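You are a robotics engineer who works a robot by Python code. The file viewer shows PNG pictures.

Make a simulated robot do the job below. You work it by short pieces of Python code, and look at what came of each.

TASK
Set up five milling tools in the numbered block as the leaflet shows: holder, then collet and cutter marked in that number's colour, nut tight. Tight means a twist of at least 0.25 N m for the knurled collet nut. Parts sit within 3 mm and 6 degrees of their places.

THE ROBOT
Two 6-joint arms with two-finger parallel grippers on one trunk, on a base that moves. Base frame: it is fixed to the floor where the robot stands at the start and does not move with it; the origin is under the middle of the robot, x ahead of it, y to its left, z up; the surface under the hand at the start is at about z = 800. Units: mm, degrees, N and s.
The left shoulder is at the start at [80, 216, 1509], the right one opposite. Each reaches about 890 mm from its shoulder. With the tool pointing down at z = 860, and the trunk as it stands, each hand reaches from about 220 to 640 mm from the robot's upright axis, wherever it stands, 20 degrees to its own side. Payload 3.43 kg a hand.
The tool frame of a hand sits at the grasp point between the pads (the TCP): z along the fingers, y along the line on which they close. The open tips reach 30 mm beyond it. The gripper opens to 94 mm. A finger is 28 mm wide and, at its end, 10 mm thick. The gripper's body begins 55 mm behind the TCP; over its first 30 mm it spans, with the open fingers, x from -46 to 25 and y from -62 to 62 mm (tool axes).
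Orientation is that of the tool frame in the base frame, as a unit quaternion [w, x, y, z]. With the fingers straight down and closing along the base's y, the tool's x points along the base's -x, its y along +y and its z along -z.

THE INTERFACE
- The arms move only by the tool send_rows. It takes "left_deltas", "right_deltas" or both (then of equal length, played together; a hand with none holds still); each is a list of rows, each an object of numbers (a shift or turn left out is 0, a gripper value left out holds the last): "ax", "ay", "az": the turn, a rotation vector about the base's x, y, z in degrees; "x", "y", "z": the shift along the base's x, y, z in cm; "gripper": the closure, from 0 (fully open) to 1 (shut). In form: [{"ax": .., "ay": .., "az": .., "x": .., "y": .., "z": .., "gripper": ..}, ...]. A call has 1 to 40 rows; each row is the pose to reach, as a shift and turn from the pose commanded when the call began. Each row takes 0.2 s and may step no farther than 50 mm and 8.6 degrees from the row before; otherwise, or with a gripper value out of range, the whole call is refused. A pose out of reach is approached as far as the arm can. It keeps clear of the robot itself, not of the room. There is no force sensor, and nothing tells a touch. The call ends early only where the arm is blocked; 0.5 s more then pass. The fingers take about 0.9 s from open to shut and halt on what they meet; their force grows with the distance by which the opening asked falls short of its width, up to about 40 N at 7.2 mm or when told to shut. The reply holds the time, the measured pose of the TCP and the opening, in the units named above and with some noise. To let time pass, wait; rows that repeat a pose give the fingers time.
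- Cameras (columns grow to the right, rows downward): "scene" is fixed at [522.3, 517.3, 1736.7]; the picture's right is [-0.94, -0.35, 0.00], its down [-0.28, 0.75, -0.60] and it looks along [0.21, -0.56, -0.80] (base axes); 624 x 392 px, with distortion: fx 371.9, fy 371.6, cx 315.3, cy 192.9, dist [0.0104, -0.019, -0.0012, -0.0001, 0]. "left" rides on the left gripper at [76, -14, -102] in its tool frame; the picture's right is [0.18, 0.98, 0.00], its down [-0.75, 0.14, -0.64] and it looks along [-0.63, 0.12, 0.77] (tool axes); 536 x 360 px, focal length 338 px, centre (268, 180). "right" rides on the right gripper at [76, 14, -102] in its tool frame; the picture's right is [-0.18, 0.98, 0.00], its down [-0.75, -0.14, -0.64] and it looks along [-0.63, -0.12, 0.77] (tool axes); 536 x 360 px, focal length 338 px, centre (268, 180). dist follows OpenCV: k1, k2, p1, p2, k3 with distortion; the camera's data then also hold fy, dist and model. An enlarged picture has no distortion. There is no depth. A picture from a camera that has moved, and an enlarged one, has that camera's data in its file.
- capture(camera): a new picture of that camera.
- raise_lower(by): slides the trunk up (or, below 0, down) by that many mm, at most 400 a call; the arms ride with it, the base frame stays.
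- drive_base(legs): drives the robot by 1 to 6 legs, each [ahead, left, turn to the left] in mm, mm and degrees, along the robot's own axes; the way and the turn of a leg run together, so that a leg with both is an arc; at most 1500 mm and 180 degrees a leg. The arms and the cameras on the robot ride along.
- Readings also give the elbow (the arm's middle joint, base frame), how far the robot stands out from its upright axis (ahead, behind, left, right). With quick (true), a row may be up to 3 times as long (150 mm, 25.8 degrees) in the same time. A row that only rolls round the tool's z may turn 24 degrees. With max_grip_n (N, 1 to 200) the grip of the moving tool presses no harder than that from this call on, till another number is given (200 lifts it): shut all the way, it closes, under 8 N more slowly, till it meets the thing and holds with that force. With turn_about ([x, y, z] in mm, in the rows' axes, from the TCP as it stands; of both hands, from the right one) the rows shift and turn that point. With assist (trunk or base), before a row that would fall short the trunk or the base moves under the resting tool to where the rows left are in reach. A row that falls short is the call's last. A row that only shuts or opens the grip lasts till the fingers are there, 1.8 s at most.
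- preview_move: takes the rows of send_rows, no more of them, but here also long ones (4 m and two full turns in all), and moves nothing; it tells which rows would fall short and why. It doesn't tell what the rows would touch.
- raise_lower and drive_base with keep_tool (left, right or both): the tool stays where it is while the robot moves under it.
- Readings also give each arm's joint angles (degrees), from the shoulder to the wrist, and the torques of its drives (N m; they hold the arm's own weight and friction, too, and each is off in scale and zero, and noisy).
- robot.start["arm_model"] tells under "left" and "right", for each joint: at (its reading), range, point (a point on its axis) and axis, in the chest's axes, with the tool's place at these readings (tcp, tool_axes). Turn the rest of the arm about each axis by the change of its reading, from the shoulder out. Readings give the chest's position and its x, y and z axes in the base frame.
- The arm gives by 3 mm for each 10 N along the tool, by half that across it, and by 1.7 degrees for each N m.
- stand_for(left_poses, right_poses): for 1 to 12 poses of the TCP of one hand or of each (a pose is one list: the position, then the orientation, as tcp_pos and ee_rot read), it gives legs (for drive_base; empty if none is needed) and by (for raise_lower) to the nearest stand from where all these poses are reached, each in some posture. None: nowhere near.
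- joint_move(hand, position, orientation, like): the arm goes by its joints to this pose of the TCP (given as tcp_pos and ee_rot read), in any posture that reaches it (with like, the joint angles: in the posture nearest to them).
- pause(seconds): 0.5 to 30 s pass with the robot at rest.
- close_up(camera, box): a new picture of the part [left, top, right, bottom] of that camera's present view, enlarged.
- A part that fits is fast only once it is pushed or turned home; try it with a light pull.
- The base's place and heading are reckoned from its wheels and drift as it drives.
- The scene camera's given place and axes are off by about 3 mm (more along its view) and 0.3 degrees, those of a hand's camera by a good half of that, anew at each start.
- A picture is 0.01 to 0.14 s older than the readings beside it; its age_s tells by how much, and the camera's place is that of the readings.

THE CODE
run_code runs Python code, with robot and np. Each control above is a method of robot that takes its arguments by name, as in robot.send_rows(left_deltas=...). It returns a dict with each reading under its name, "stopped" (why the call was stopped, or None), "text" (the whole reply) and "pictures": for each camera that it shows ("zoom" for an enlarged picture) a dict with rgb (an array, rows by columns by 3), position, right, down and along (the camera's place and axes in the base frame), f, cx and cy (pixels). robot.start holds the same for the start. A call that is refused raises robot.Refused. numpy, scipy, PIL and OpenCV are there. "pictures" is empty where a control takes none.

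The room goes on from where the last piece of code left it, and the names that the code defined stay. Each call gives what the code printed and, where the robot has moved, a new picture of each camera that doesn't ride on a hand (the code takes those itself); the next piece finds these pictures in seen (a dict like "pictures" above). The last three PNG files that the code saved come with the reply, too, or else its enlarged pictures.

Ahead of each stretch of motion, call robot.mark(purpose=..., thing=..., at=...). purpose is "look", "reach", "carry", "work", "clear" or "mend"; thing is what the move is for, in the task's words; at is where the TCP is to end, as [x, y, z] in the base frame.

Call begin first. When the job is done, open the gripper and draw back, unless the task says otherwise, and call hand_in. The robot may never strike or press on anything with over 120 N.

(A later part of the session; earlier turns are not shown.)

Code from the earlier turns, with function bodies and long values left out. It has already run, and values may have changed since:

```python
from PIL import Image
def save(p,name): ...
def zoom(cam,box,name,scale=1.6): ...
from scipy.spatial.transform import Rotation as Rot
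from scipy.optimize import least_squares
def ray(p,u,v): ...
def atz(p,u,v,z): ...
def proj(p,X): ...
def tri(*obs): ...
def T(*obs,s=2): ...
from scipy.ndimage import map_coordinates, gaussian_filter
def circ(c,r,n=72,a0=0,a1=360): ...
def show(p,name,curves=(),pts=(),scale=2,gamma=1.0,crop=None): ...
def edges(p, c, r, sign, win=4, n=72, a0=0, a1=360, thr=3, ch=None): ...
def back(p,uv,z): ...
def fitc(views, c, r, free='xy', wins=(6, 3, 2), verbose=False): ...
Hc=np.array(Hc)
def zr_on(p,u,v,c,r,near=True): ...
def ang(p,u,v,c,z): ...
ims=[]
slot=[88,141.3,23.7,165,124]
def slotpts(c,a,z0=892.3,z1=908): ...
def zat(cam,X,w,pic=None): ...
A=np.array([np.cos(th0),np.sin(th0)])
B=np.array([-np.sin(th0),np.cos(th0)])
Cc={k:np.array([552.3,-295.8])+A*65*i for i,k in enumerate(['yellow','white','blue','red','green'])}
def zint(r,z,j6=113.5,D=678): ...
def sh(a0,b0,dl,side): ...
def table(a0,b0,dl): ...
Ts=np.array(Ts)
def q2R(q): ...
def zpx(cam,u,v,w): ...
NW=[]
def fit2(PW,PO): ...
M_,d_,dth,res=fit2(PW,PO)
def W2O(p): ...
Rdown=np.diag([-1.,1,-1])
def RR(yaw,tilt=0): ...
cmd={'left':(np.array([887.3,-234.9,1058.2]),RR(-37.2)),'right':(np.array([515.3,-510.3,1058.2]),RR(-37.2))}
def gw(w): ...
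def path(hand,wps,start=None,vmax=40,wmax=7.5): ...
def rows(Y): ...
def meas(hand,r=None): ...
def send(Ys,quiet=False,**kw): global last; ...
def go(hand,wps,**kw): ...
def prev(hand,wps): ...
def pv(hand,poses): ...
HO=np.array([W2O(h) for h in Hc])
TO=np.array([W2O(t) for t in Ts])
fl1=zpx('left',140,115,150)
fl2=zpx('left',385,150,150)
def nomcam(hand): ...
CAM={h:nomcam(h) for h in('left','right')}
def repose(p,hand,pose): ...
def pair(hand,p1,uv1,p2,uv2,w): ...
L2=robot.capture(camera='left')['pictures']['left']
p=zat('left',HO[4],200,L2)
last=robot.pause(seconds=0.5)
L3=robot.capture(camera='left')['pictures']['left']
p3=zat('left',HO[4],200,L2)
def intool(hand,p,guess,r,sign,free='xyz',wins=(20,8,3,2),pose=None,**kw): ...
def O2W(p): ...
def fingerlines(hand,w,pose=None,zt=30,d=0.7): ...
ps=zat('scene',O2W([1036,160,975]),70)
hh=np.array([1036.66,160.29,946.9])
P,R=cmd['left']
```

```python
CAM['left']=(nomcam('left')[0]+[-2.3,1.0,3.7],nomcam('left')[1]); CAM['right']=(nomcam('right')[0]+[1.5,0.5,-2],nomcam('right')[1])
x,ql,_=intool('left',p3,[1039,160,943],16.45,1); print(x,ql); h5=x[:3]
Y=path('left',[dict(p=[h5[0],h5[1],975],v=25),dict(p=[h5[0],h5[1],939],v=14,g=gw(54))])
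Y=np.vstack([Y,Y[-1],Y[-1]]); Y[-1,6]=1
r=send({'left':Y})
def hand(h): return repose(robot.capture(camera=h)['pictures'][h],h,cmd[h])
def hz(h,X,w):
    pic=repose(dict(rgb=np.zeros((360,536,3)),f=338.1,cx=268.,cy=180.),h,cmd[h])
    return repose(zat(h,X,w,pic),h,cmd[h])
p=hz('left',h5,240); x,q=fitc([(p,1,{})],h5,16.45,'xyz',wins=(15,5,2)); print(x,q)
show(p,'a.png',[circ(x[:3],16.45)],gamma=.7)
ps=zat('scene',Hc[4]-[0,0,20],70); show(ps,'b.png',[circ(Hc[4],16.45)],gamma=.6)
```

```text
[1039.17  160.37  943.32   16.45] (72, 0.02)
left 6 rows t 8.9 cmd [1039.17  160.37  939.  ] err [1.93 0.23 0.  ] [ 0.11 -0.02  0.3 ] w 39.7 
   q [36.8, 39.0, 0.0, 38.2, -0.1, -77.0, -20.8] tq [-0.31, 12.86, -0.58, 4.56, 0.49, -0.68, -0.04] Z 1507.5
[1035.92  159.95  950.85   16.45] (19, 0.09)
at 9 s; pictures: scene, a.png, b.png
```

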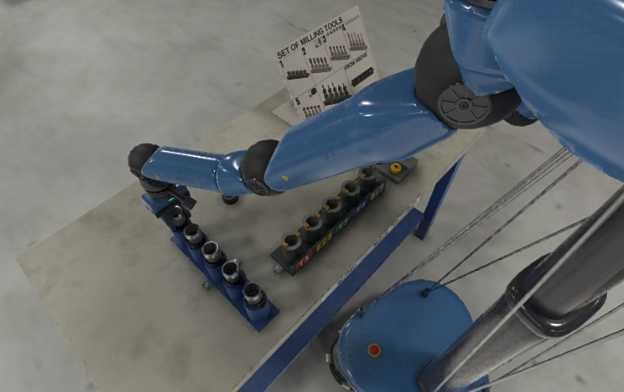

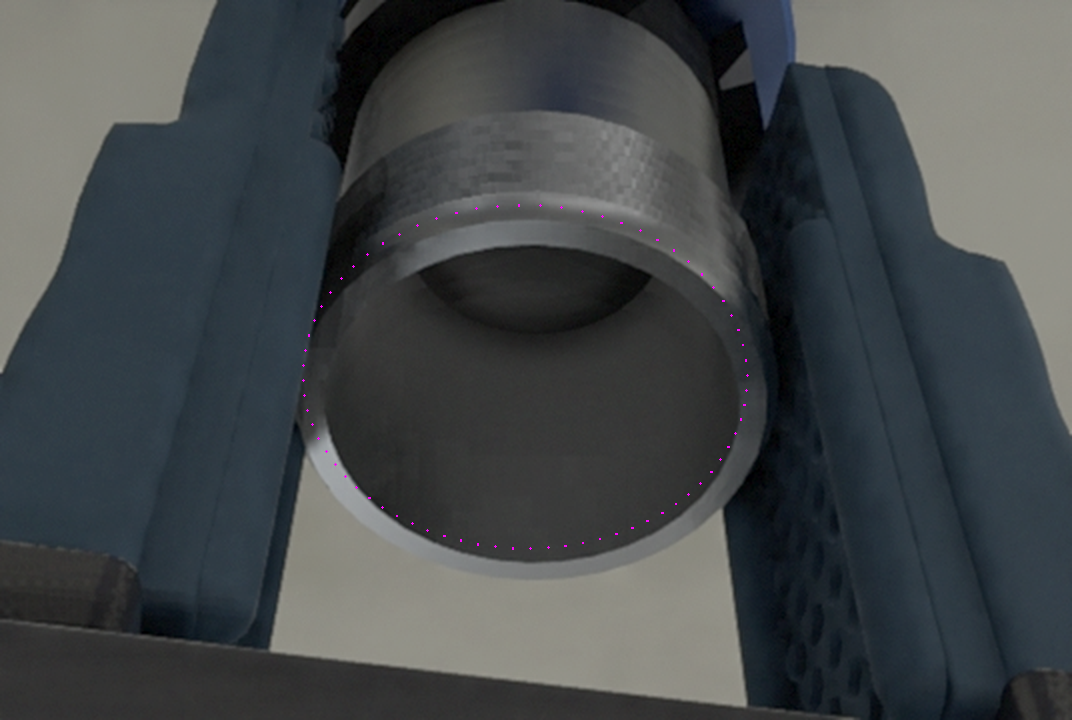

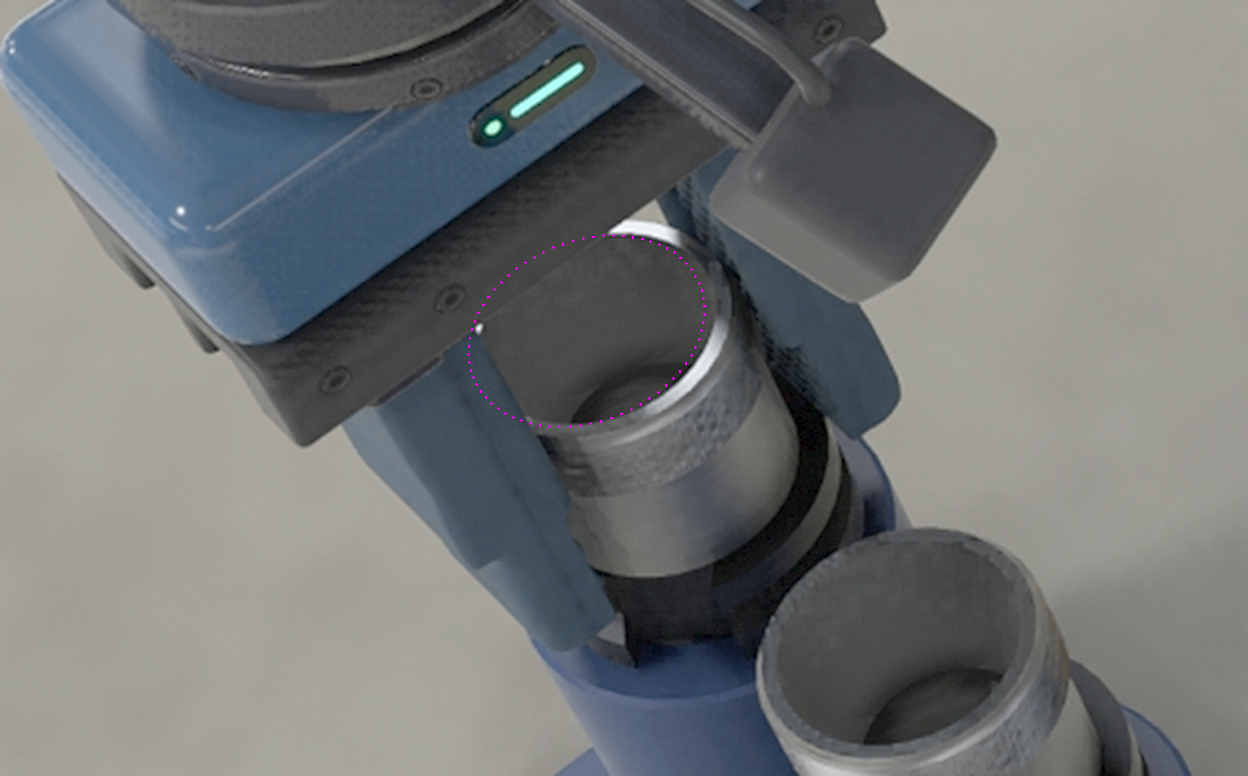

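```python
x,q=fitc([(p,1,dict(thr=1))],h5,16.45,'xyz',wins=(6,3,2)); print(x,q)
x,q=fitc([(p,-1,dict(thr=1,a0=-21.5+150,a1=-21.5+210))],h5,18.9,'xy',wins=(6,3,2)); print(x,q)
AO=M_@A; BO=M_@B
t=TO[4][:2]+[2.5,0]
robot.mark(purpose='carry',thing='holder',at=[float(t[0]),float(t[1]),940])
hov=t+45*AO+35*BO
r=go('left',[dict(p=[h5[0],h5[1],960],v=12),dict(p=[h5[0],h5[1],1034],v=30),dict(p=[*hov,1034],R=RR(-78.5),v=38)])
Lp=hand('left'); show(Lp,'a.png',[circ([*(t[:2]+[2.5,0]),889.5],17.25) for t in TO])
ps=zat('scene',O2W([*hov,950]),120); show(ps,'b.png',gamma=.7)
```

```text
[1039.33  160.1   944.64   16.45] (8, 0.07)
[1039.32  160.85  943.32   18.9 ] (26, 0.07)
left 18 rows t 13.1 cmd [ 681.91 -182.83 1034.  ] err [ 5.59 -1.97 -2.1 ] [ 0.16  0.02 -0.05] w 39.7 
   q [-22.2, 9.3, 0.0, 101.9, 0.0, -111.2, -19.1] tq [1.06, 11.44, -0.57, 6.78, 0.09, -0.09, 0.03] Z 1507.8
at 13 s; pictures: scene, a.png, b.png
```

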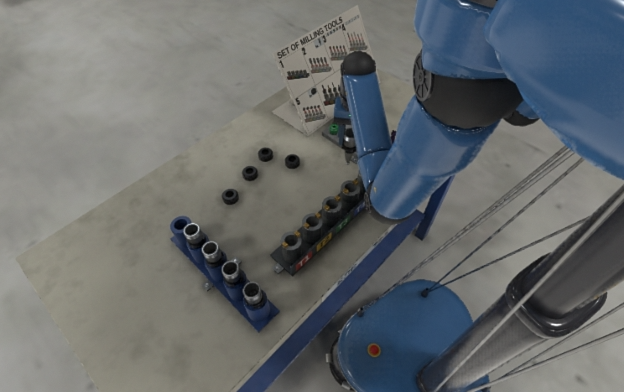

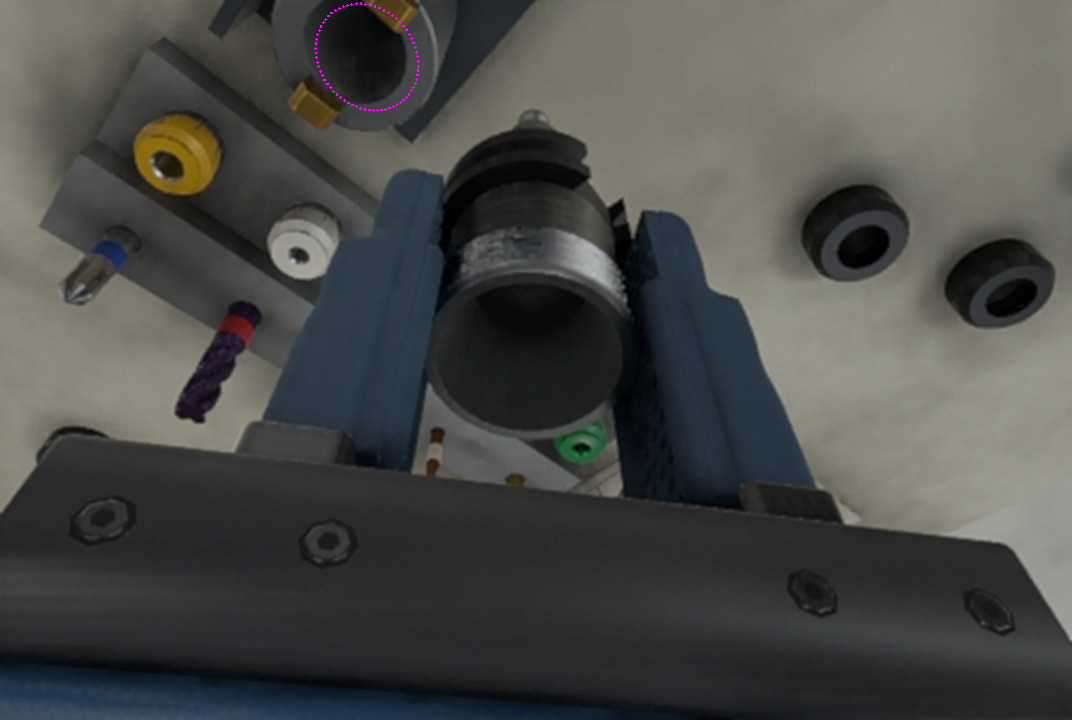

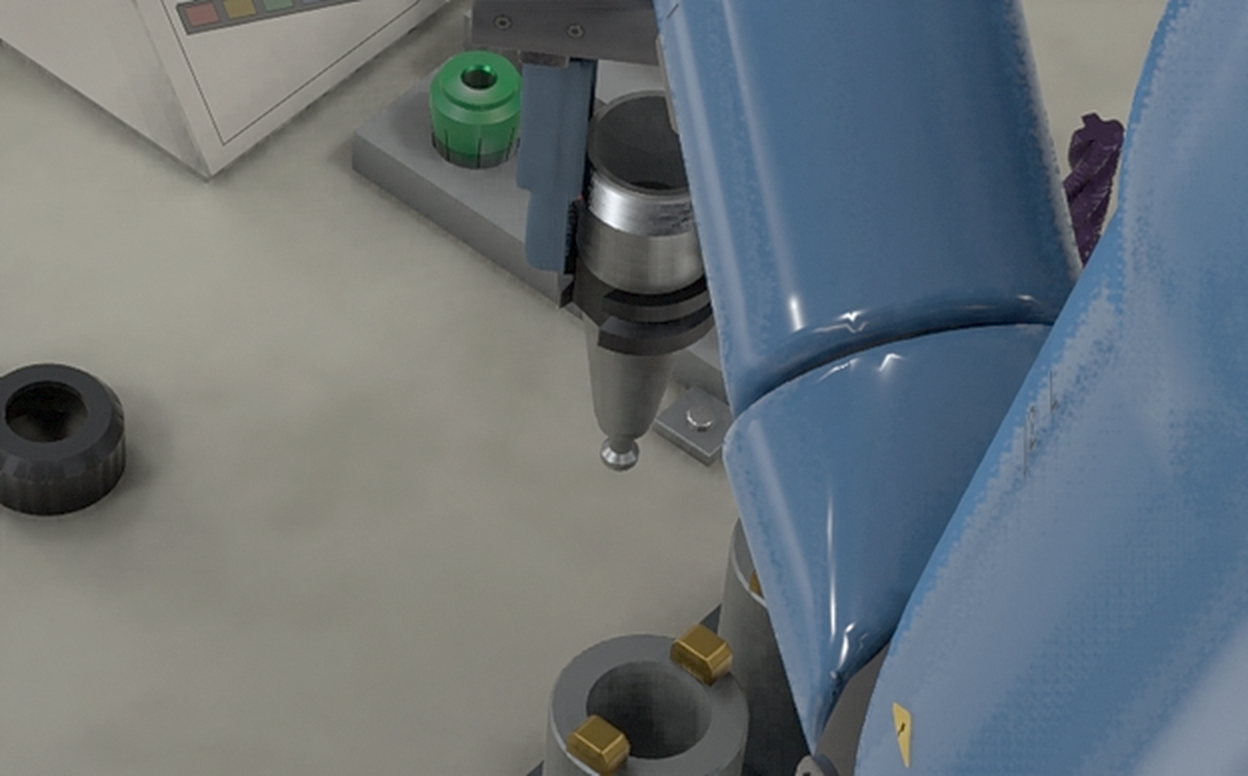

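```python
def hfit(h,pic,u,v,z,r,sign,w=100,free='xyz',wins=(10,5,3,2),name=None,**kw):
    p=repose(zpx(h,u,v,w),h,cmd[h]); c=atz(pic,u,v,z)
    x,q=fitc([(p,sign,kw)],c,r,'xy',wins=wins[:2])
    x,q=fitc([(p,sign,kw)],x[:3],r,free,wins=wins[1:]); ims.append(show(p,None,[circ(x[:3],r)],scale=1,gamma=.6)); return x[:3],q
def sheet(name,ims_,nc=3):
    w=max(i.width for i in ims_);h=max(i.height for i in ims_); nr=(len(ims_)+nc-1)//nc
    W=Image.new('RGB',(w*min(nc,len(ims_)),h*nr))
    for i,im in enumerate(ims_): W.paste(im,((i%nc)*w,(i//nc)*h))
    W.save(name)
ims=[]
print('T5',hfit('left',Lp,179,26,889.5,17.25,1,w=120,thr=1), W2O(Ts[4]))
print('N4',hfit('left',Lp,431.5,123,820,13.28,1,thr=1), W2O(NW[3]))
print('N3',hfit('left',Lp,505.5,148,820,13.28,1,thr=1), W2O(NW[2]))
print('Cw',hfit('left',Lp,149,128,847,5.05,1,w=90,thr=1), W2O(Cc['white']))
print('Cy',hfit('left',Lp,83.5,83,847,7.05,1,w=90,thr=1), W2O(Cc['yellow']))
pst=repose(zpx('left',267,85,120),'left',cmd['left']); P=cmd['left'][0]
ims.append(show(pst,None,[circ(P+[0,0,4.3-39],23),circ(P+[0,0,4.3-55],23),circ(P+[0,0,4.3-125],5.5)],scale=1,gamma=.5))
sheet('a.png',ims)
```

```text
T5 (array([ 623.17, -197.08,  892.43]), (45, 0.01)) [ 624.75 -199.01  893.  ]
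N4 (array([ 879.89, -216.37,  825.28]), (72, 0.02)) [ 882.9  -220.64  823.  ]
N3 (array([ 976.89, -211.89,  824.87]), (72, 0.02)) [ 979.52 -215.32  823.  ]
Cw (array([ 613.58, -309.85,  856.18]), (68, 0.01)) [ 616.44 -318.37]
Cy (array([ 552.79, -287.87,  853.17]), (55, 0.02)) [ 555.92 -294.67]
at 13 s; pictures: a.png
```

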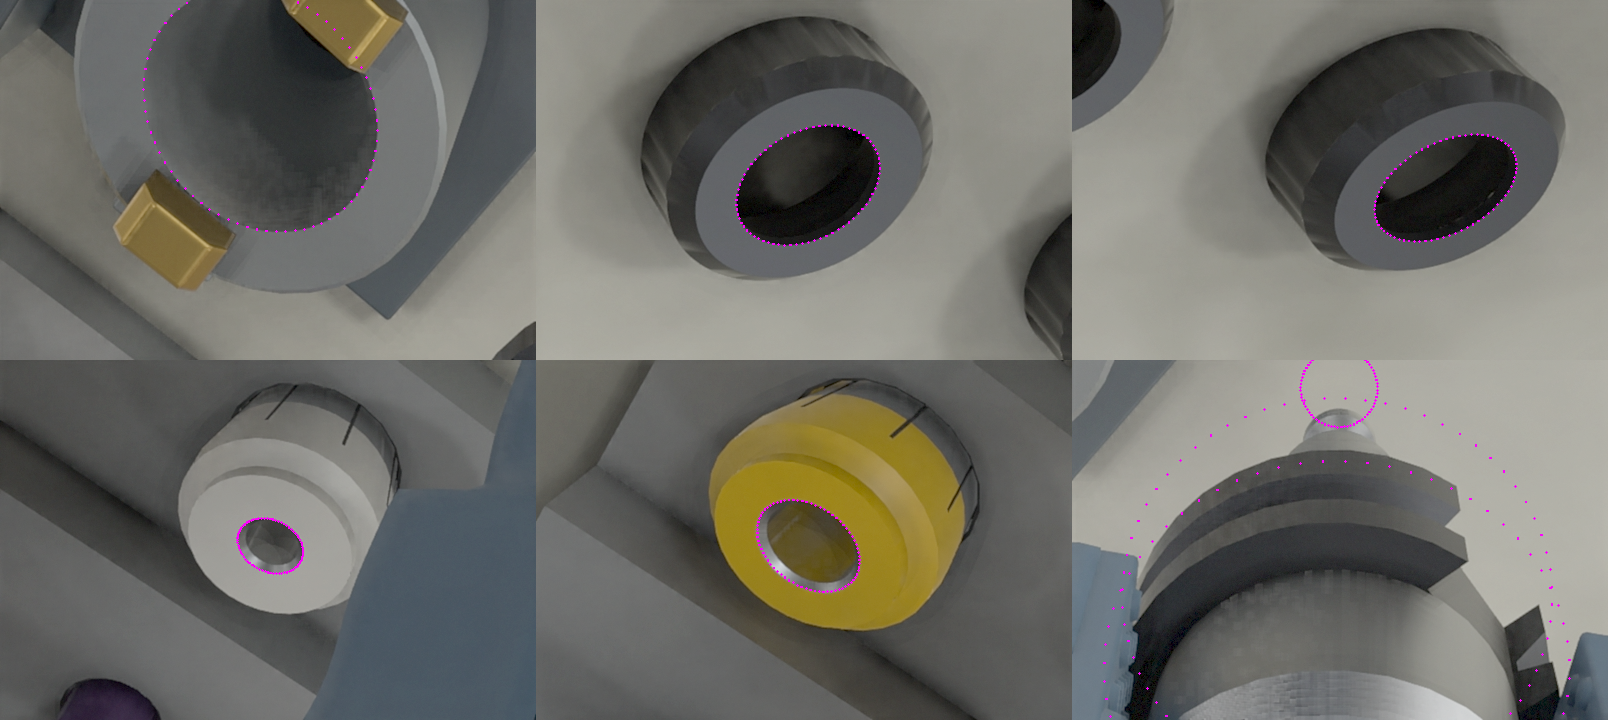

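```python
def circ3(c,n,r,k=72):
    n=np.array(n,float)/np.linalg.norm(n); a=np.cross(n,[0,1,0.01]); a/=np.linalg.norm(a); b=np.cross(n,a)
    t=np.linspace(0,2*np.pi,k,endpoint=False); return np.array(c)+r*(np.outer(np.cos(t),a)+np.outer(np.sin(t),b))
ph=repose(zpx('left',265,140,270),'left',cmd['left'])
P,R=cmd['left']
W=[]
for tl in (7,10):
    n=R@np.array([np.sin(np.radians(tl)),0,-np.cos(np.radians(tl))]); c0=P+R@[0,0,2]
    top=c0+7*n
    W.append(show(ph,None,[circ3(top,n,16.45),circ3(top-13*n,n,20),circ3(top-39*n,n,18),circ3(top-39*n,n,23),circ3(top-55*n,n,23),circ3(top-125*n,n,5.5,20)],scale=1.5,gamma=.55))
sheet('a.png',W)
p4=zat('scene',Hc[3]-[0,0,25],70); show(p4,'b.png',[circ(Hc[3],16.45)]+slotpts(Hc[3],slot[3]),gamma=.5)
ps2=zat('scene',O2W([*hov,970]),80); show(ps2,'c.png',gamma=.7)
```

```text
at 13 s; pictures: a.png, b.png, c.png
```

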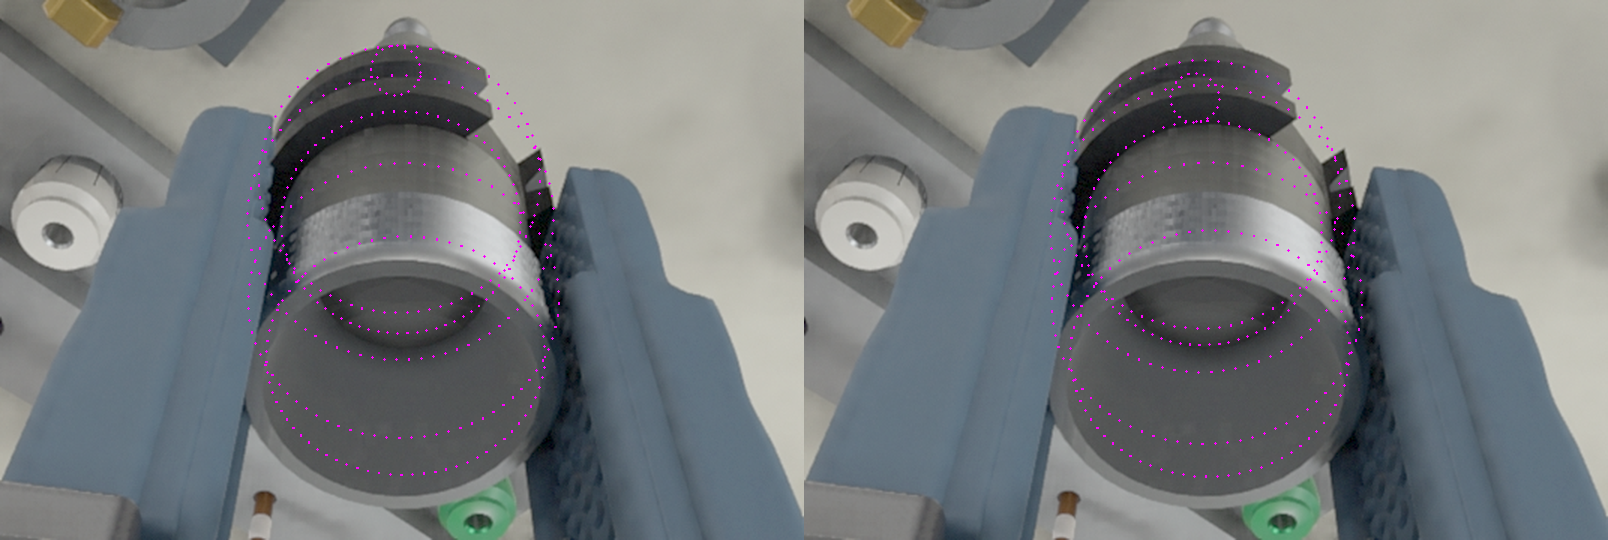

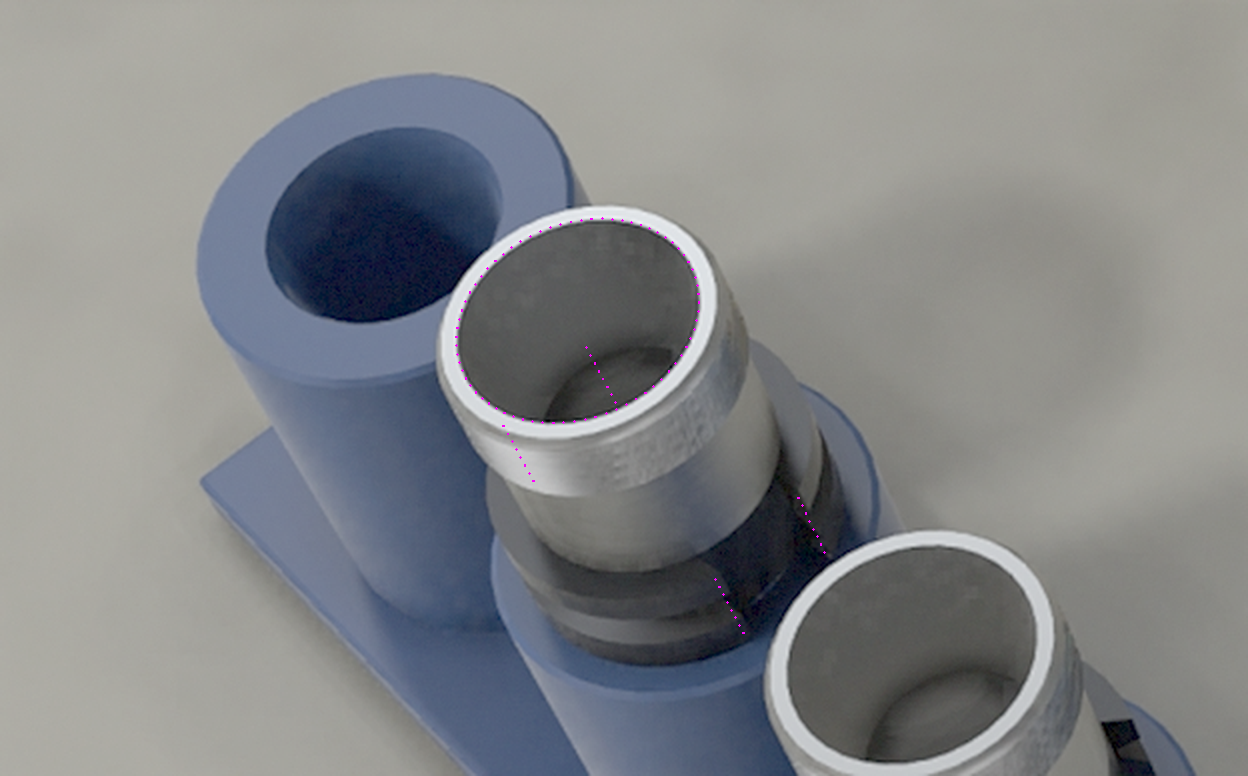

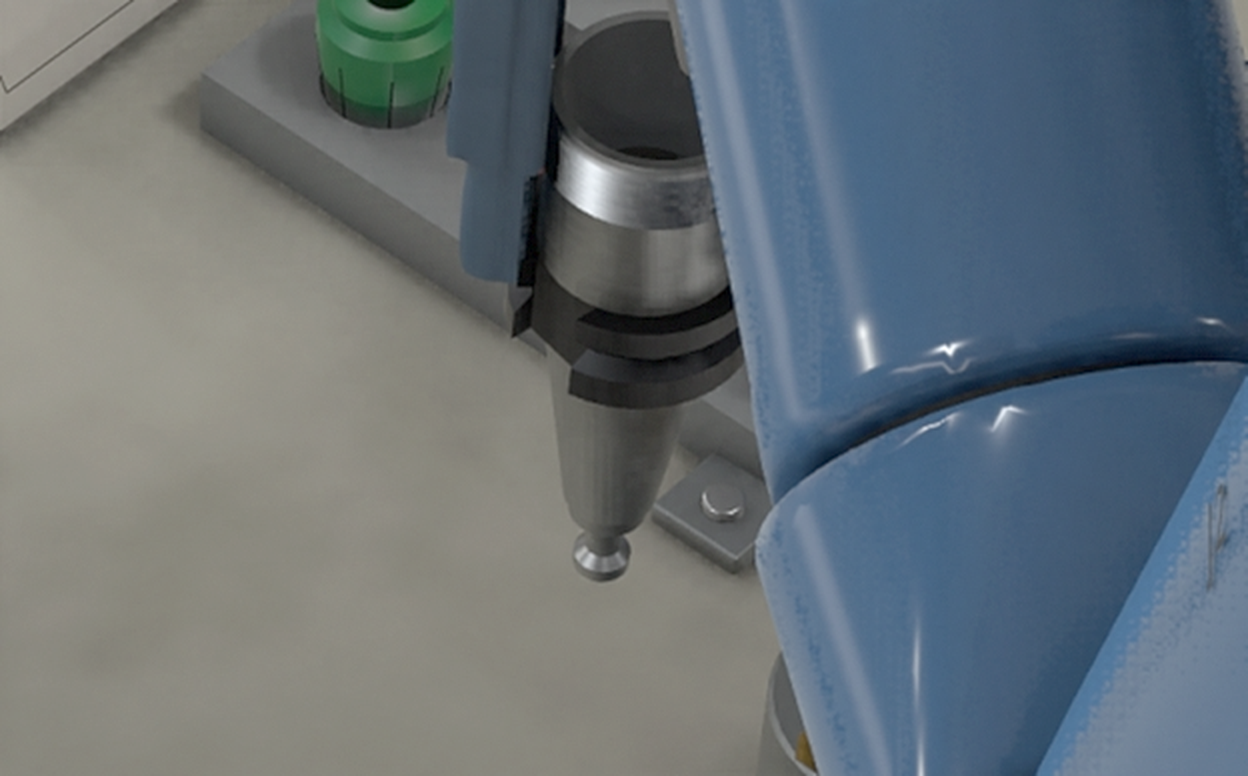

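```python
def curve_edges(p,X,Xo,sign,win,thr=1.0,G=None):
    rgb=255*(p['rgb']/255.)**0.6
    G=G or [gaussian_filter(rgb[...,k],0.8) for k in range(3)]
    P=proj(p,X);Q=proj(p,Xo); Tn=np.gradient(P,axis=0); N=np.c_[-Tn[:,1],Tn[:,0]]; N/=np.linalg.norm(N,axis=1)[:,None]; N*=np.sign(((Q-P)*N).sum(1))[:,None]
    s=np.arange(-win,win+.01,.25); H,W=rgb.shape[:2]; I=[];E=[];NN=[]
    for i,(a,nn) in enumerate(zip(P,N)):
        if not(2<a[0]<W-2 and 2<a[1]<H-2): continue
        xy=a+s[:,None]*nn
        v=np.array([map_coordinates(g,[xy[:,1]-.5,xy[:,0]-.5],order=1,mode='nearest') for g in G]); g=np.gradient(v,.25,axis=1)
        g=np.linalg.norm(g,axis=0)/1.73 if sign==0 else sign*g.mean(0)
        k=g.argmax()
        if g[k]<thr or k in(0,len(s)-1): continue
        m=(g>0.7*g[k])&(abs(s-s[k])<=1.5); w=g[m]-0.7*g[k]
        I.append(i);E.append(a+nn*(s[m]@w/w.sum()));NN.append(nn)
    return np.array(I,int),np.array(E).reshape(-1,2),np.array(NN).reshape(-1,2)
def ring(x,dz,r,a0=0,a1=360,n=48):
    # x: cx,cy,cz,rx,ry (deg) ; z-up frame
    c=circ([0,0,dz],r,n,a0,a1); return x[:3]+c@Rot.from_rotvec([x[3],x[4],0],degrees=True).as_matrix().T
def fitm(items,x0,free=(0,1,2,3,4),wins=(12,6,3,2)):
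    # items: (pic,dz,r,a0,a1,sign)
    x=np.array(x0,float); free=list(free)
    for win in wins:
        D=[curve_edges(p,ring(x,dz,r,a0,a1),ring(x,dz,r+.5,a0,a1),sg,win) for p,dz,r,a0,a1,sg in items]
        def res(y):
            w=x.copy(); w[free]=y
            return np.concatenate([((proj(p,ring(w,dz,r,a0,a1))[I]-E)*N).sum(1) for (p,dz,r,a0,a1,sg),(I,E,N) in zip(items,D)])
        s=least_squares(res,x[free],loss='cauchy',f_scale=max(.5,win/4)); x[free]=s.x
    return x,([len(d[0]) for d in D],round(float(np.median(abs(s.fun))),2))
TF=(np.zeros(3),Rdown)   # tool-centred, z-up frame: x ahead (away from the camera), y left
def tf(p,h): return repose(p,h,TF)
for pic in (p,ph):
    q=tf(pic,'left')
    x,ql=fitm([(q,0,16.45,0,360,1)],[2.5,0,5,0,0],free=(0,1,2)); print(x,ql)
    it=[(q,0,16.45,0,360,1),(q,-13,20,140,220,0),(q,-39,18,140,220,0)]
    x,ql=fitm(it,x,wins=(8,4,2)); print(x,ql)
show(q,'a.png',[ring(x,0,16.45),ring(x,-13,20),ring(x,-39,18),ring(x,-39,23),ring(x,-55,23),ring(x,-125,5.5)],gamma=.55)
```

```text
[3.44 0.04 7.11 0.   0.  ] ([45], 0.21)
[ 3.36 -0.02  6.9   0.75 -1.24] ([36, 46, 29], 0.21)
[-4.82 -1.18 14.4   0.    0.  ] ([30], 0.32)
[-4.   -1.14 13.17  0.64 -1.68] ([28, 29, 38], 0.57)
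at 13 s; pictures: a.png
```

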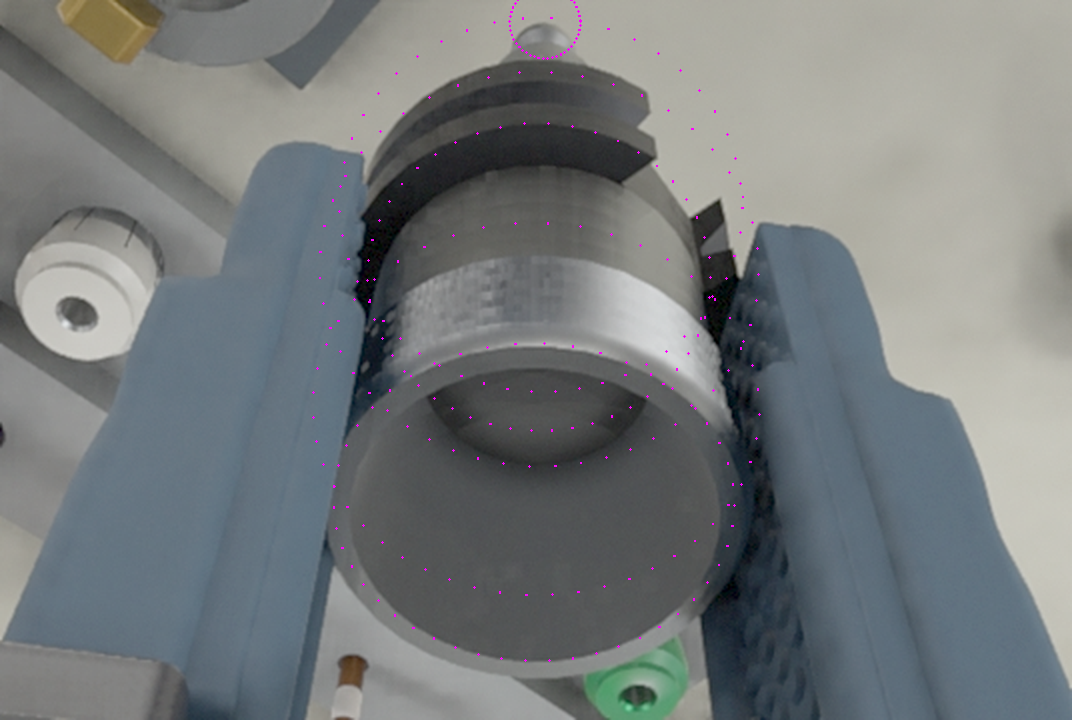

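```python
def heldholder(h='left',x0=(3.4,0,7,0,0),pic=None):
    q=tf(pic or zpx(h,265,140,270),h)
    it=[(q,0,16.45,130,230,1),(q,0,16.45,-50,50,1),(q,-13,20,140,220,0),(q,-39,18,140,220,0),(q,0,16.45,50,130,0),(q,0,16.45,230,310,0)]
    x,ql=fitm(it,x0,free=(0,1,2),wins=(6,4)); x,ql=fitm(it,x,wins=(4,3,2))
    return x,ql,q
for pic in (p,ph):
    x,ql,q=heldholder(pic=pic); print(x,ql)
show(q,'a.png',[ring(x,0,16.45),ring(x,-13,20),ring(x,-39,18),ring(x,-39,23),ring(x,-55,23),ring(x,-125,5.5)],gamma=.55)
for u,v in [(655,157),(650,110),(720,200),(735,280),(733,252)]: 
    print([ (z,ang(q,u,v,x[:3],x[2]+z)) for z in (-39,-55)])
# stud length from the scene picture
for L in (120,125,130): 
    top=atz(ps2,642/2,87/2,1034-2+7+2); print(top,proj(ps2,top-[0,0,L])[0]*2)
```

```text
[ 3.68  0.1   6.77  0.3  -0.56] ([48, 48, 46, 28, 48, 44], 0.23)
[ 2.31  0.01  6.9   0.62 -2.09] ([45, 48, 48, 9, 47, 46], 0.17)
[(-39, (155.0, 21.0)), (-55, (136.2, 16.7))]
[(-39, (163.2, 24.9)), (-55, (151.0, 20.0))]
[(-39, (133.0, 22.9)), (-55, (111.9, 22.0))]
[(-39, (107.7, 21.9)), (-55, (85.8, 25.1))]
[(-39, (116.7, 22.1)), (-55, (94.4, 23.8))]
[ 686.57 -192.57 1041.  ] [594.13 553.31]
[ 686.57 -192.57 1041.  ] [592.32 570.97]
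[ 686.57 -192.57 1041.  ] [590.52 588.49]
at 13 s; pictures: a.png
```

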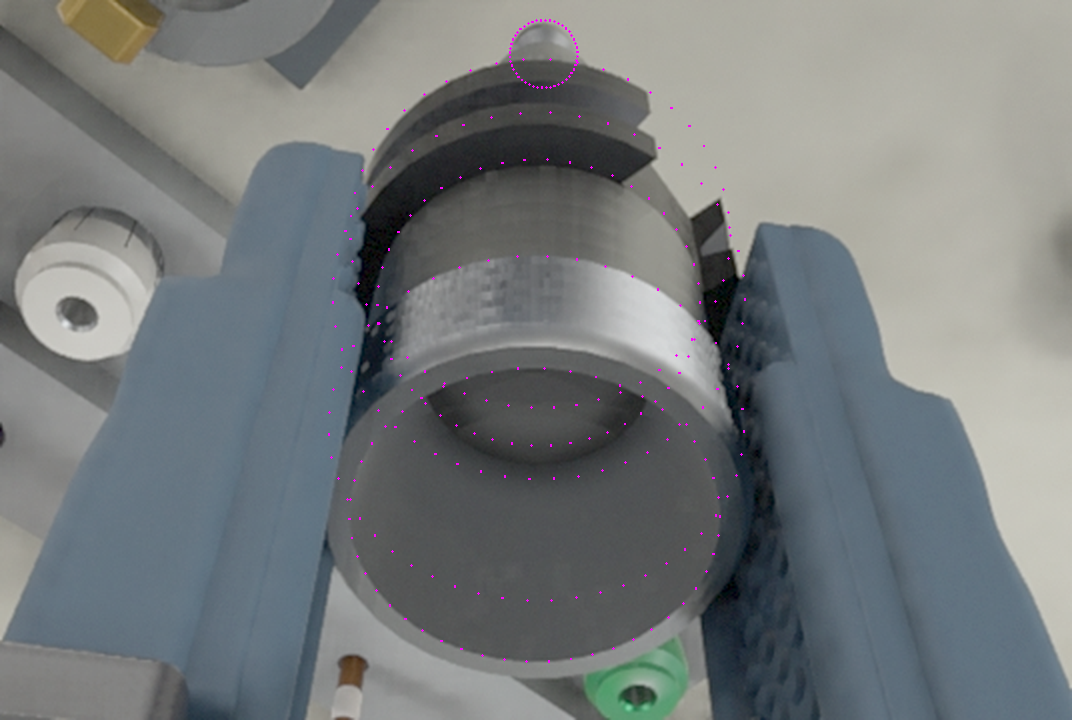

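```python
q3_=repose(p3,'left',(np.array([1036.04,160.06,1005]),RR(-21.5)))
for u,v,z in [(629,48,-55),(635,96,-39),(722,157,-55),(735,203,-39)]: print('before',ang(q3_,u,v,h5,h5[2]+z))
pz=tf(zpx('left',290,90,90),'left'); show(pz,'a.png',gamma=.45)
show(q3_,'b.png',slotpts(h5,125.6,h5[2]-55,h5[2]-39),gamma=.5)
pk=repose(zpx('left',179,30,110),'left',cmd['left']); show(pk,'c.png',gamma=.7)
```

```text
before (145.2, 23.6)
before (144.5, 23.2)
before (104.6, 22.9)
before (105.0, 23.1)
at 13 s; pictures: a.png, b.png, c.png
```

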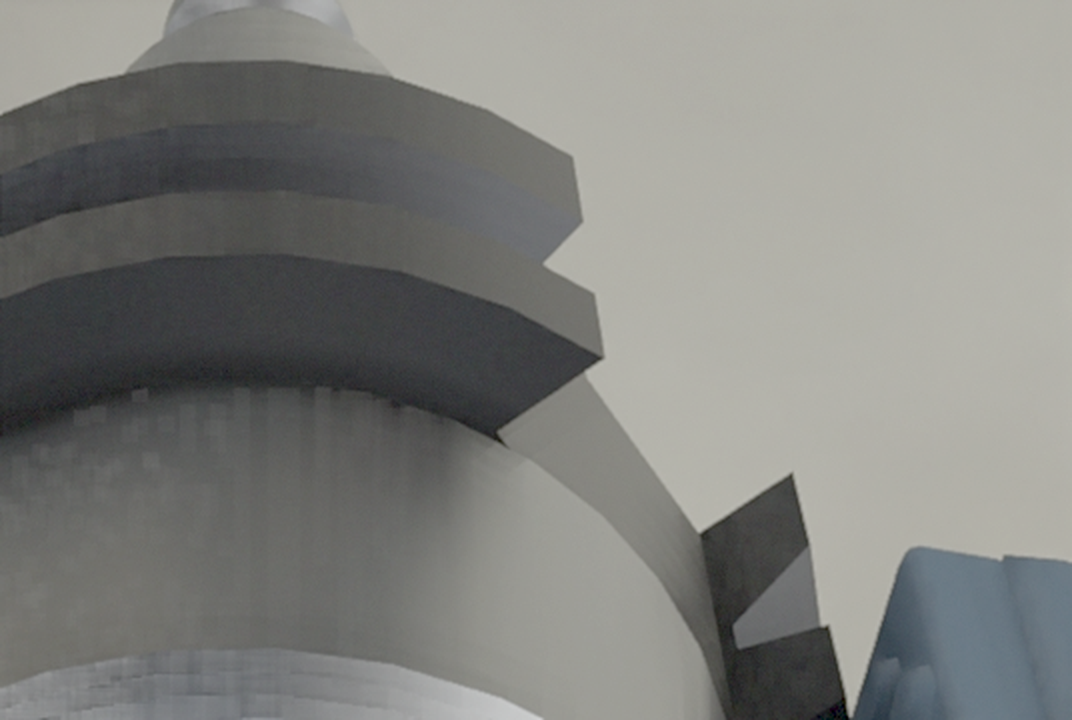

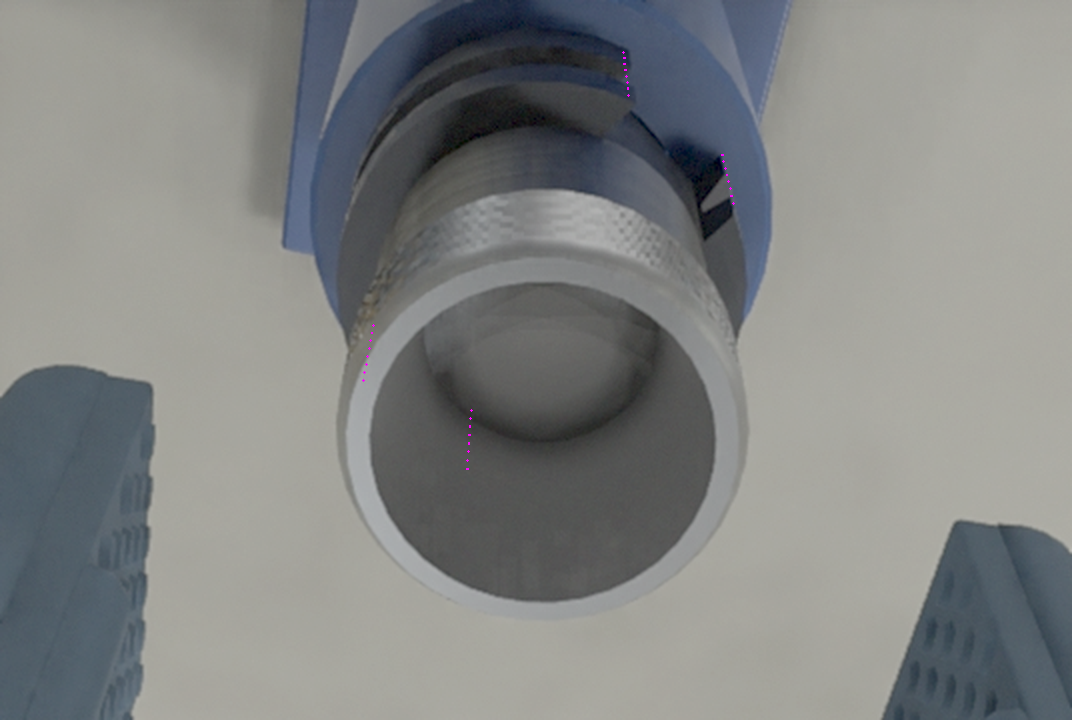

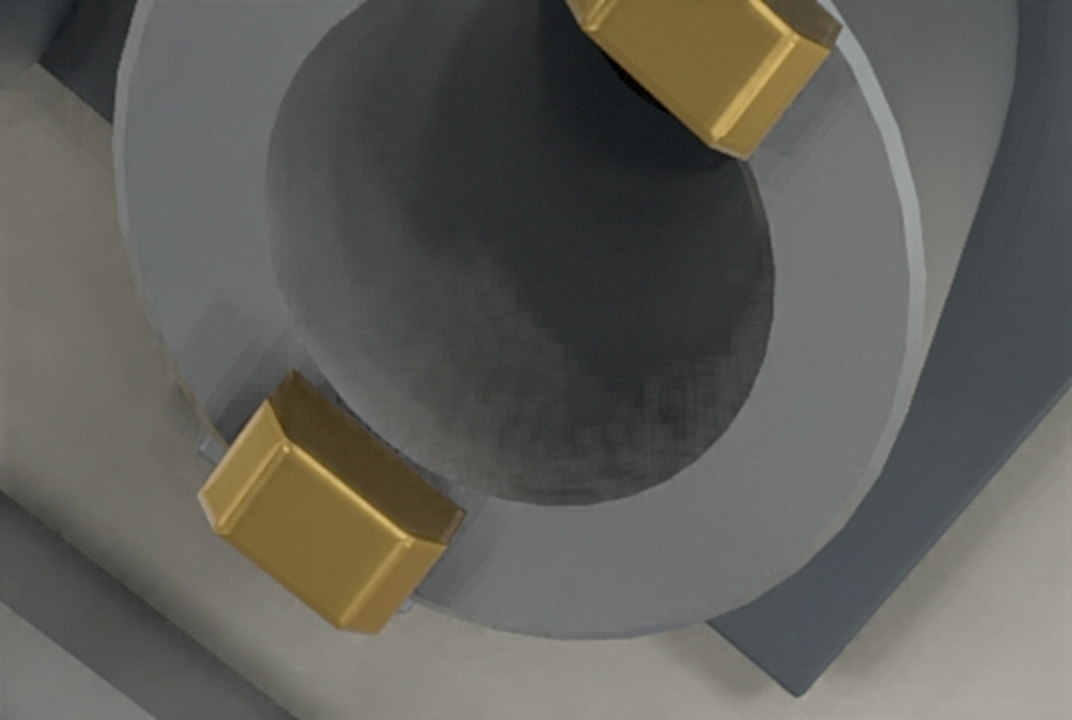

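```python
def dirn(p,a,b,z):
    d=atz(p,b[0]/2,b[1]/2,z)-atz(p,a[0]/2,a[1]/2,z); return round(float(np.degrees(np.arctan2(d[1],d[0]))),1),round(float(np.linalg.norm(d)),1)
print(dirn(pz,(497,433),(604,357),-32),dirn(pz,(700,535),(793,474),-48),dirn(pz,(573,156),(793,474),-48),dirn(pz,(604,357),(846,700),-32))
print([atz(pz,u/2,v/2,z) for u,v,z in[(573,156,-48),(793,474,-48),(604,357,-32),(846,700,-32)]])
print(dirn(pk,(294,371),(465,512),892.4),dirn(pk,(199,494),(378,633),900),dirn(pk,(342,628),(721,140),902.4),dirn(pk,(287,445),(411,538),902.4))
```

```text
(138.8, 4.6) (137.7, 4.4) (46.4, 15.9) (46.2, 16.4)
[array([-17.24,   8.92, -48.  ]), array([ -6.28,  20.41, -48.  ]), array([-16.68,   9.21, -32.  ]), array([ -5.34,  21.03, -32.  ])]
(-21.8, 14.2) (-21.0, 14.4) (67.9, 44.5) (-19.0, 9.6)
at 13 s; pictures: none, as the robot has not moved
```

```python
q=tf(p,'left'); show(q,'b.png',slotpts([3.7,0],146.3,-48,-32),gamma=.5)
yaw=-68.1; T5c=np.array([623.17,-197.08]); tt=T5c-3.8*np.array([np.cos(np.radians(yaw)),np.sin(np.radians(yaw))])
r=go('left',[dict(p=[*tt,1030],R=RR(yaw),v=25),dict(p=[*tt,1000],v=18),dict(p=[*tt,964],v=14)])
x,ql,q=heldholder(x0=(2.5,0,7,0,-1.5)); print(x,ql)
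pz=hz('left',[*T5c,893],170)
P,R=cmd['left']
show(pz,'a.png',[circ([*T5c,892.4],17.25),circ([*T5c,892.4],27)],gamma=.6)
```

```text
left 7 rows t 15.4 cmd [ 621.75 -193.55  964.  ] err [2.45 1.55 0.2 ] [ 0.03 -0.16  0.02] w 39.7 
   q [-31.1, 4.4, 0.0, 95.8, -0.1, -100.1, 0.2] tq [0.54, 9.2, 0.11, 7.49, 0.05, -0.06, -0.05] Z 1507.8
[ 2.73  0.13  6.35  0.63 -2.86] ([42, 48, 47, 48, 47, 46], 0.34)
at 15 s; pictures: scene, b.png, a.png
```

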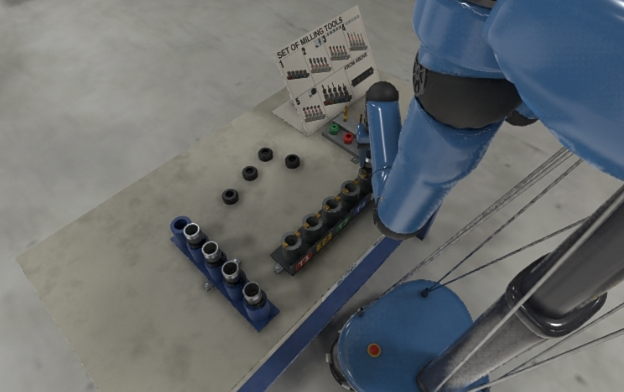

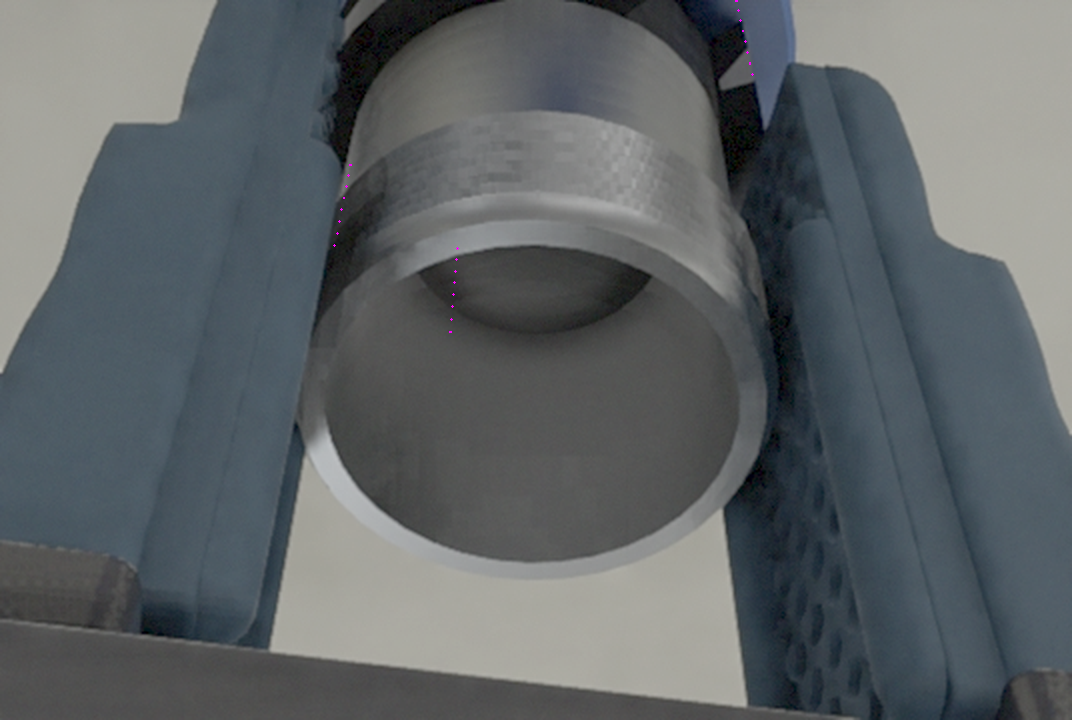

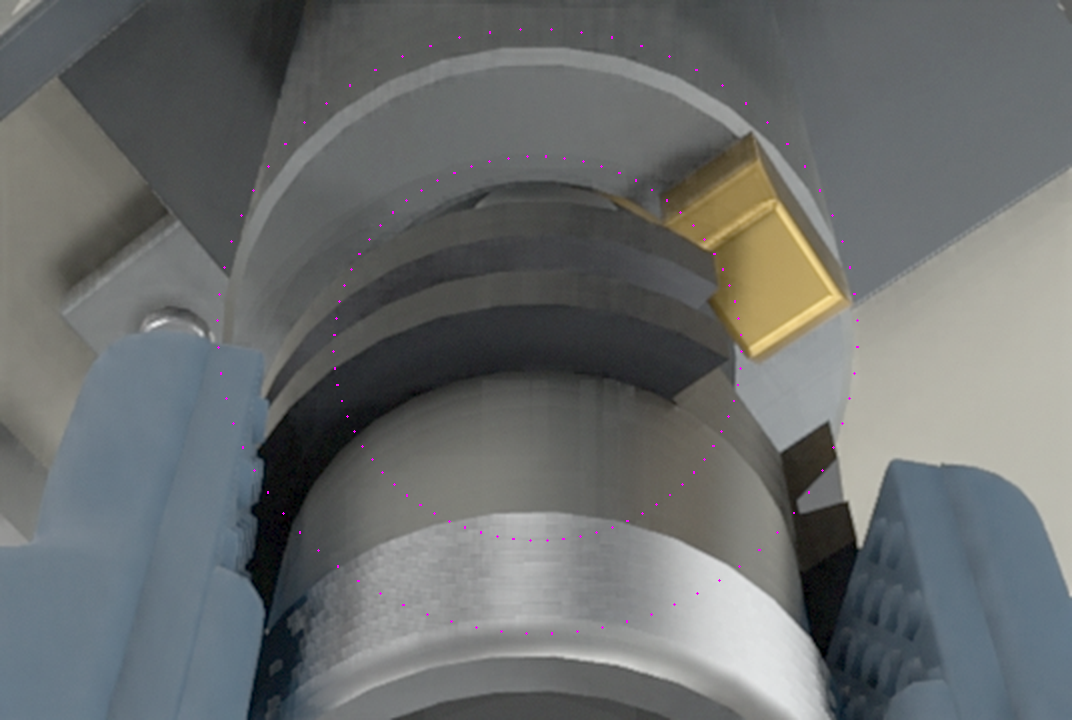

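```python
x,q=fitc([(pk,1,dict(thr=1,a0=-90,a1=20))],[*T5c,892.43],26.2,'r',wins=(5,3,2)); print(x,q)
x,q=fitc([(pk,0,dict(thr=1,a0=-90,a1=20))],[*T5c,891.6],27.1,'r',wins=(2,2)); print(x,q)
for u,v,z in [(294,371,892.4),(465,512,892.4),(287,445,902.4),(411,538,902.4),(220,531,902.4),(342,628,902.4),(199,494,900),(378,633,900)]:
    d=atz(pk,u/2,v/2,z)[:2]-T5c; print(z,round(d@BO,1),round(d@AO,1))
def sockfit(pz,c,yaw,r=26.25):
    it=[(pz,0,r,yaw+180-65,yaw+180+25,0)]
    return fitm([(pz,0,r,yaw+180-25,yaw+180+70,1)],[*c,0,0],free=(0,1),wins=(12,6,3,2))
x,ql=sockfit(pz,[*(T5c+[1,-2]),892.4-2],yaw); print(x,ql)
x,ql=fitm([(pz,0,26.25,yaw+180-25,yaw+180+70,1)],x,free=(0,1,2),wins=(3,2)); print(x,ql)
for z in (890,892.4):
  for u,v,dz in [(752,132,0),(776,203,10),(842,296,10),(752,352,10),(706,243,10)]:
    d=atz(pz,u/2,v/2,z+dz)[:2]-T5c; print(z,dz,round(d@BO,1),round(d@AO,1))
print([atz(tf(pz,'left'),u/2,v/2,z) for u,v,z in[(713,253,-48),(829,422,-48),(729,357,-32),(858,545,-32)]])
show(pz,'a.png',[ring(x,0,26.25),ring(x,0,17.25)],gamma=.6)
```

```text
[ 623.17 -197.08  892.43   26.49] (32, 0.03)
[ 623.17 -197.08  891.6    27.46] (64, 0.03)
892.4 -17.7 -7.2
892.4 -17.8 7.0
902.4 -17.8 -4.7
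902.4 -17.4 4.9
902.4 -26.1 -5.0
902.4 -26.2 4.8
900 -26.0 -7.4
900 -25.9 7.0
[ 624.57 -199.22  890.4     0.      0.  ] ([48], 0.13)
[ 624.59 -199.28  890.18    0.      0.  ] ([48], 0.14)
890 0 24.7 -4.6
890 10 24.6 -2.3
890 10 24.8 7.1
890 10 16.5 6.8
890 10 18.5 -2.9
892.4 0 25.1 -5.5
892.4 10 25.0 -3.2
892.4 10 25.2 6.0
892.4 10 17.0 5.8
892.4 10 18.9 -3.8
[array([-17.16,   8.92, -48.  ]), array([ -6.13,  20.39, -48.  ]), array([-16.76,   9.14, -32.  ]), array([ -4.96,  21.15, -32.  ])]
at 15 s; pictures: a.png
```

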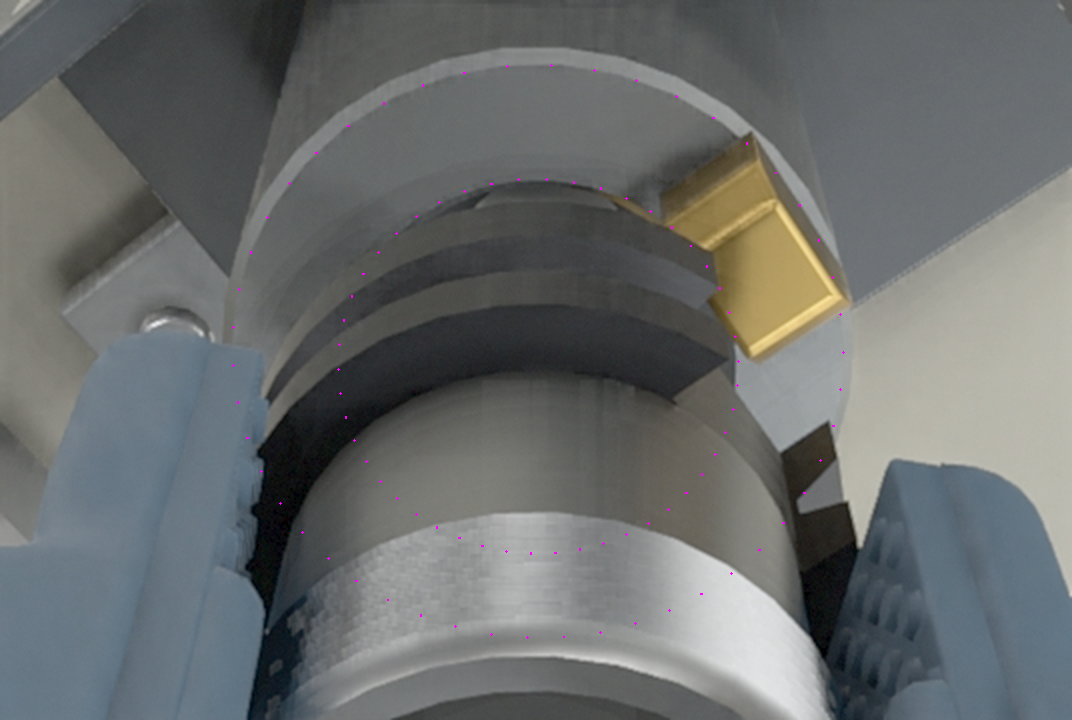

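```python
tt=np.array([623.6,-195.7])
r=go('left',[dict(p=[*tt,955],v=6),dict(p=[*tt,936],v=6)])
x,ql,q=heldholder(x0=(2.5,0,7,0,-1.5)); print(x,ql)
pz=hz('left',[*T5c,895],170)
x,ql=fitm([(pz,0,26.49,yaw+180-25,yaw+180+70,1)],[624.9,-199.4,889.5,0,0],free=(0,1),wins=(8,4,2)); print(x,ql)
show(pz,'a.png',[ring(x,0,26.49)],gamma=.6)
```

```text
left 5 rows t 16.7 cmd [ 623.6 -195.7  936. ] err [1.7 0.5 3.2] [ 0.03 -0.16 -0.14] w 39.7 
   q [-31.1, 4.8, 0.0, 90.8, -0.2, -95.5, 0.1] tq [-0.12, 7.37, -0.61, 5.68, 0.69, -0.24, 0.11] Z 1507.9
[ 2.73  0.16  6.47  0.47 -1.67] ([45, 48, 47, 48, 48, 45], 0.35)
[ 624.96 -198.26  889.5     0.      0.  ] ([37], 0.58)
at 17 s; pictures: scene, a.png
```

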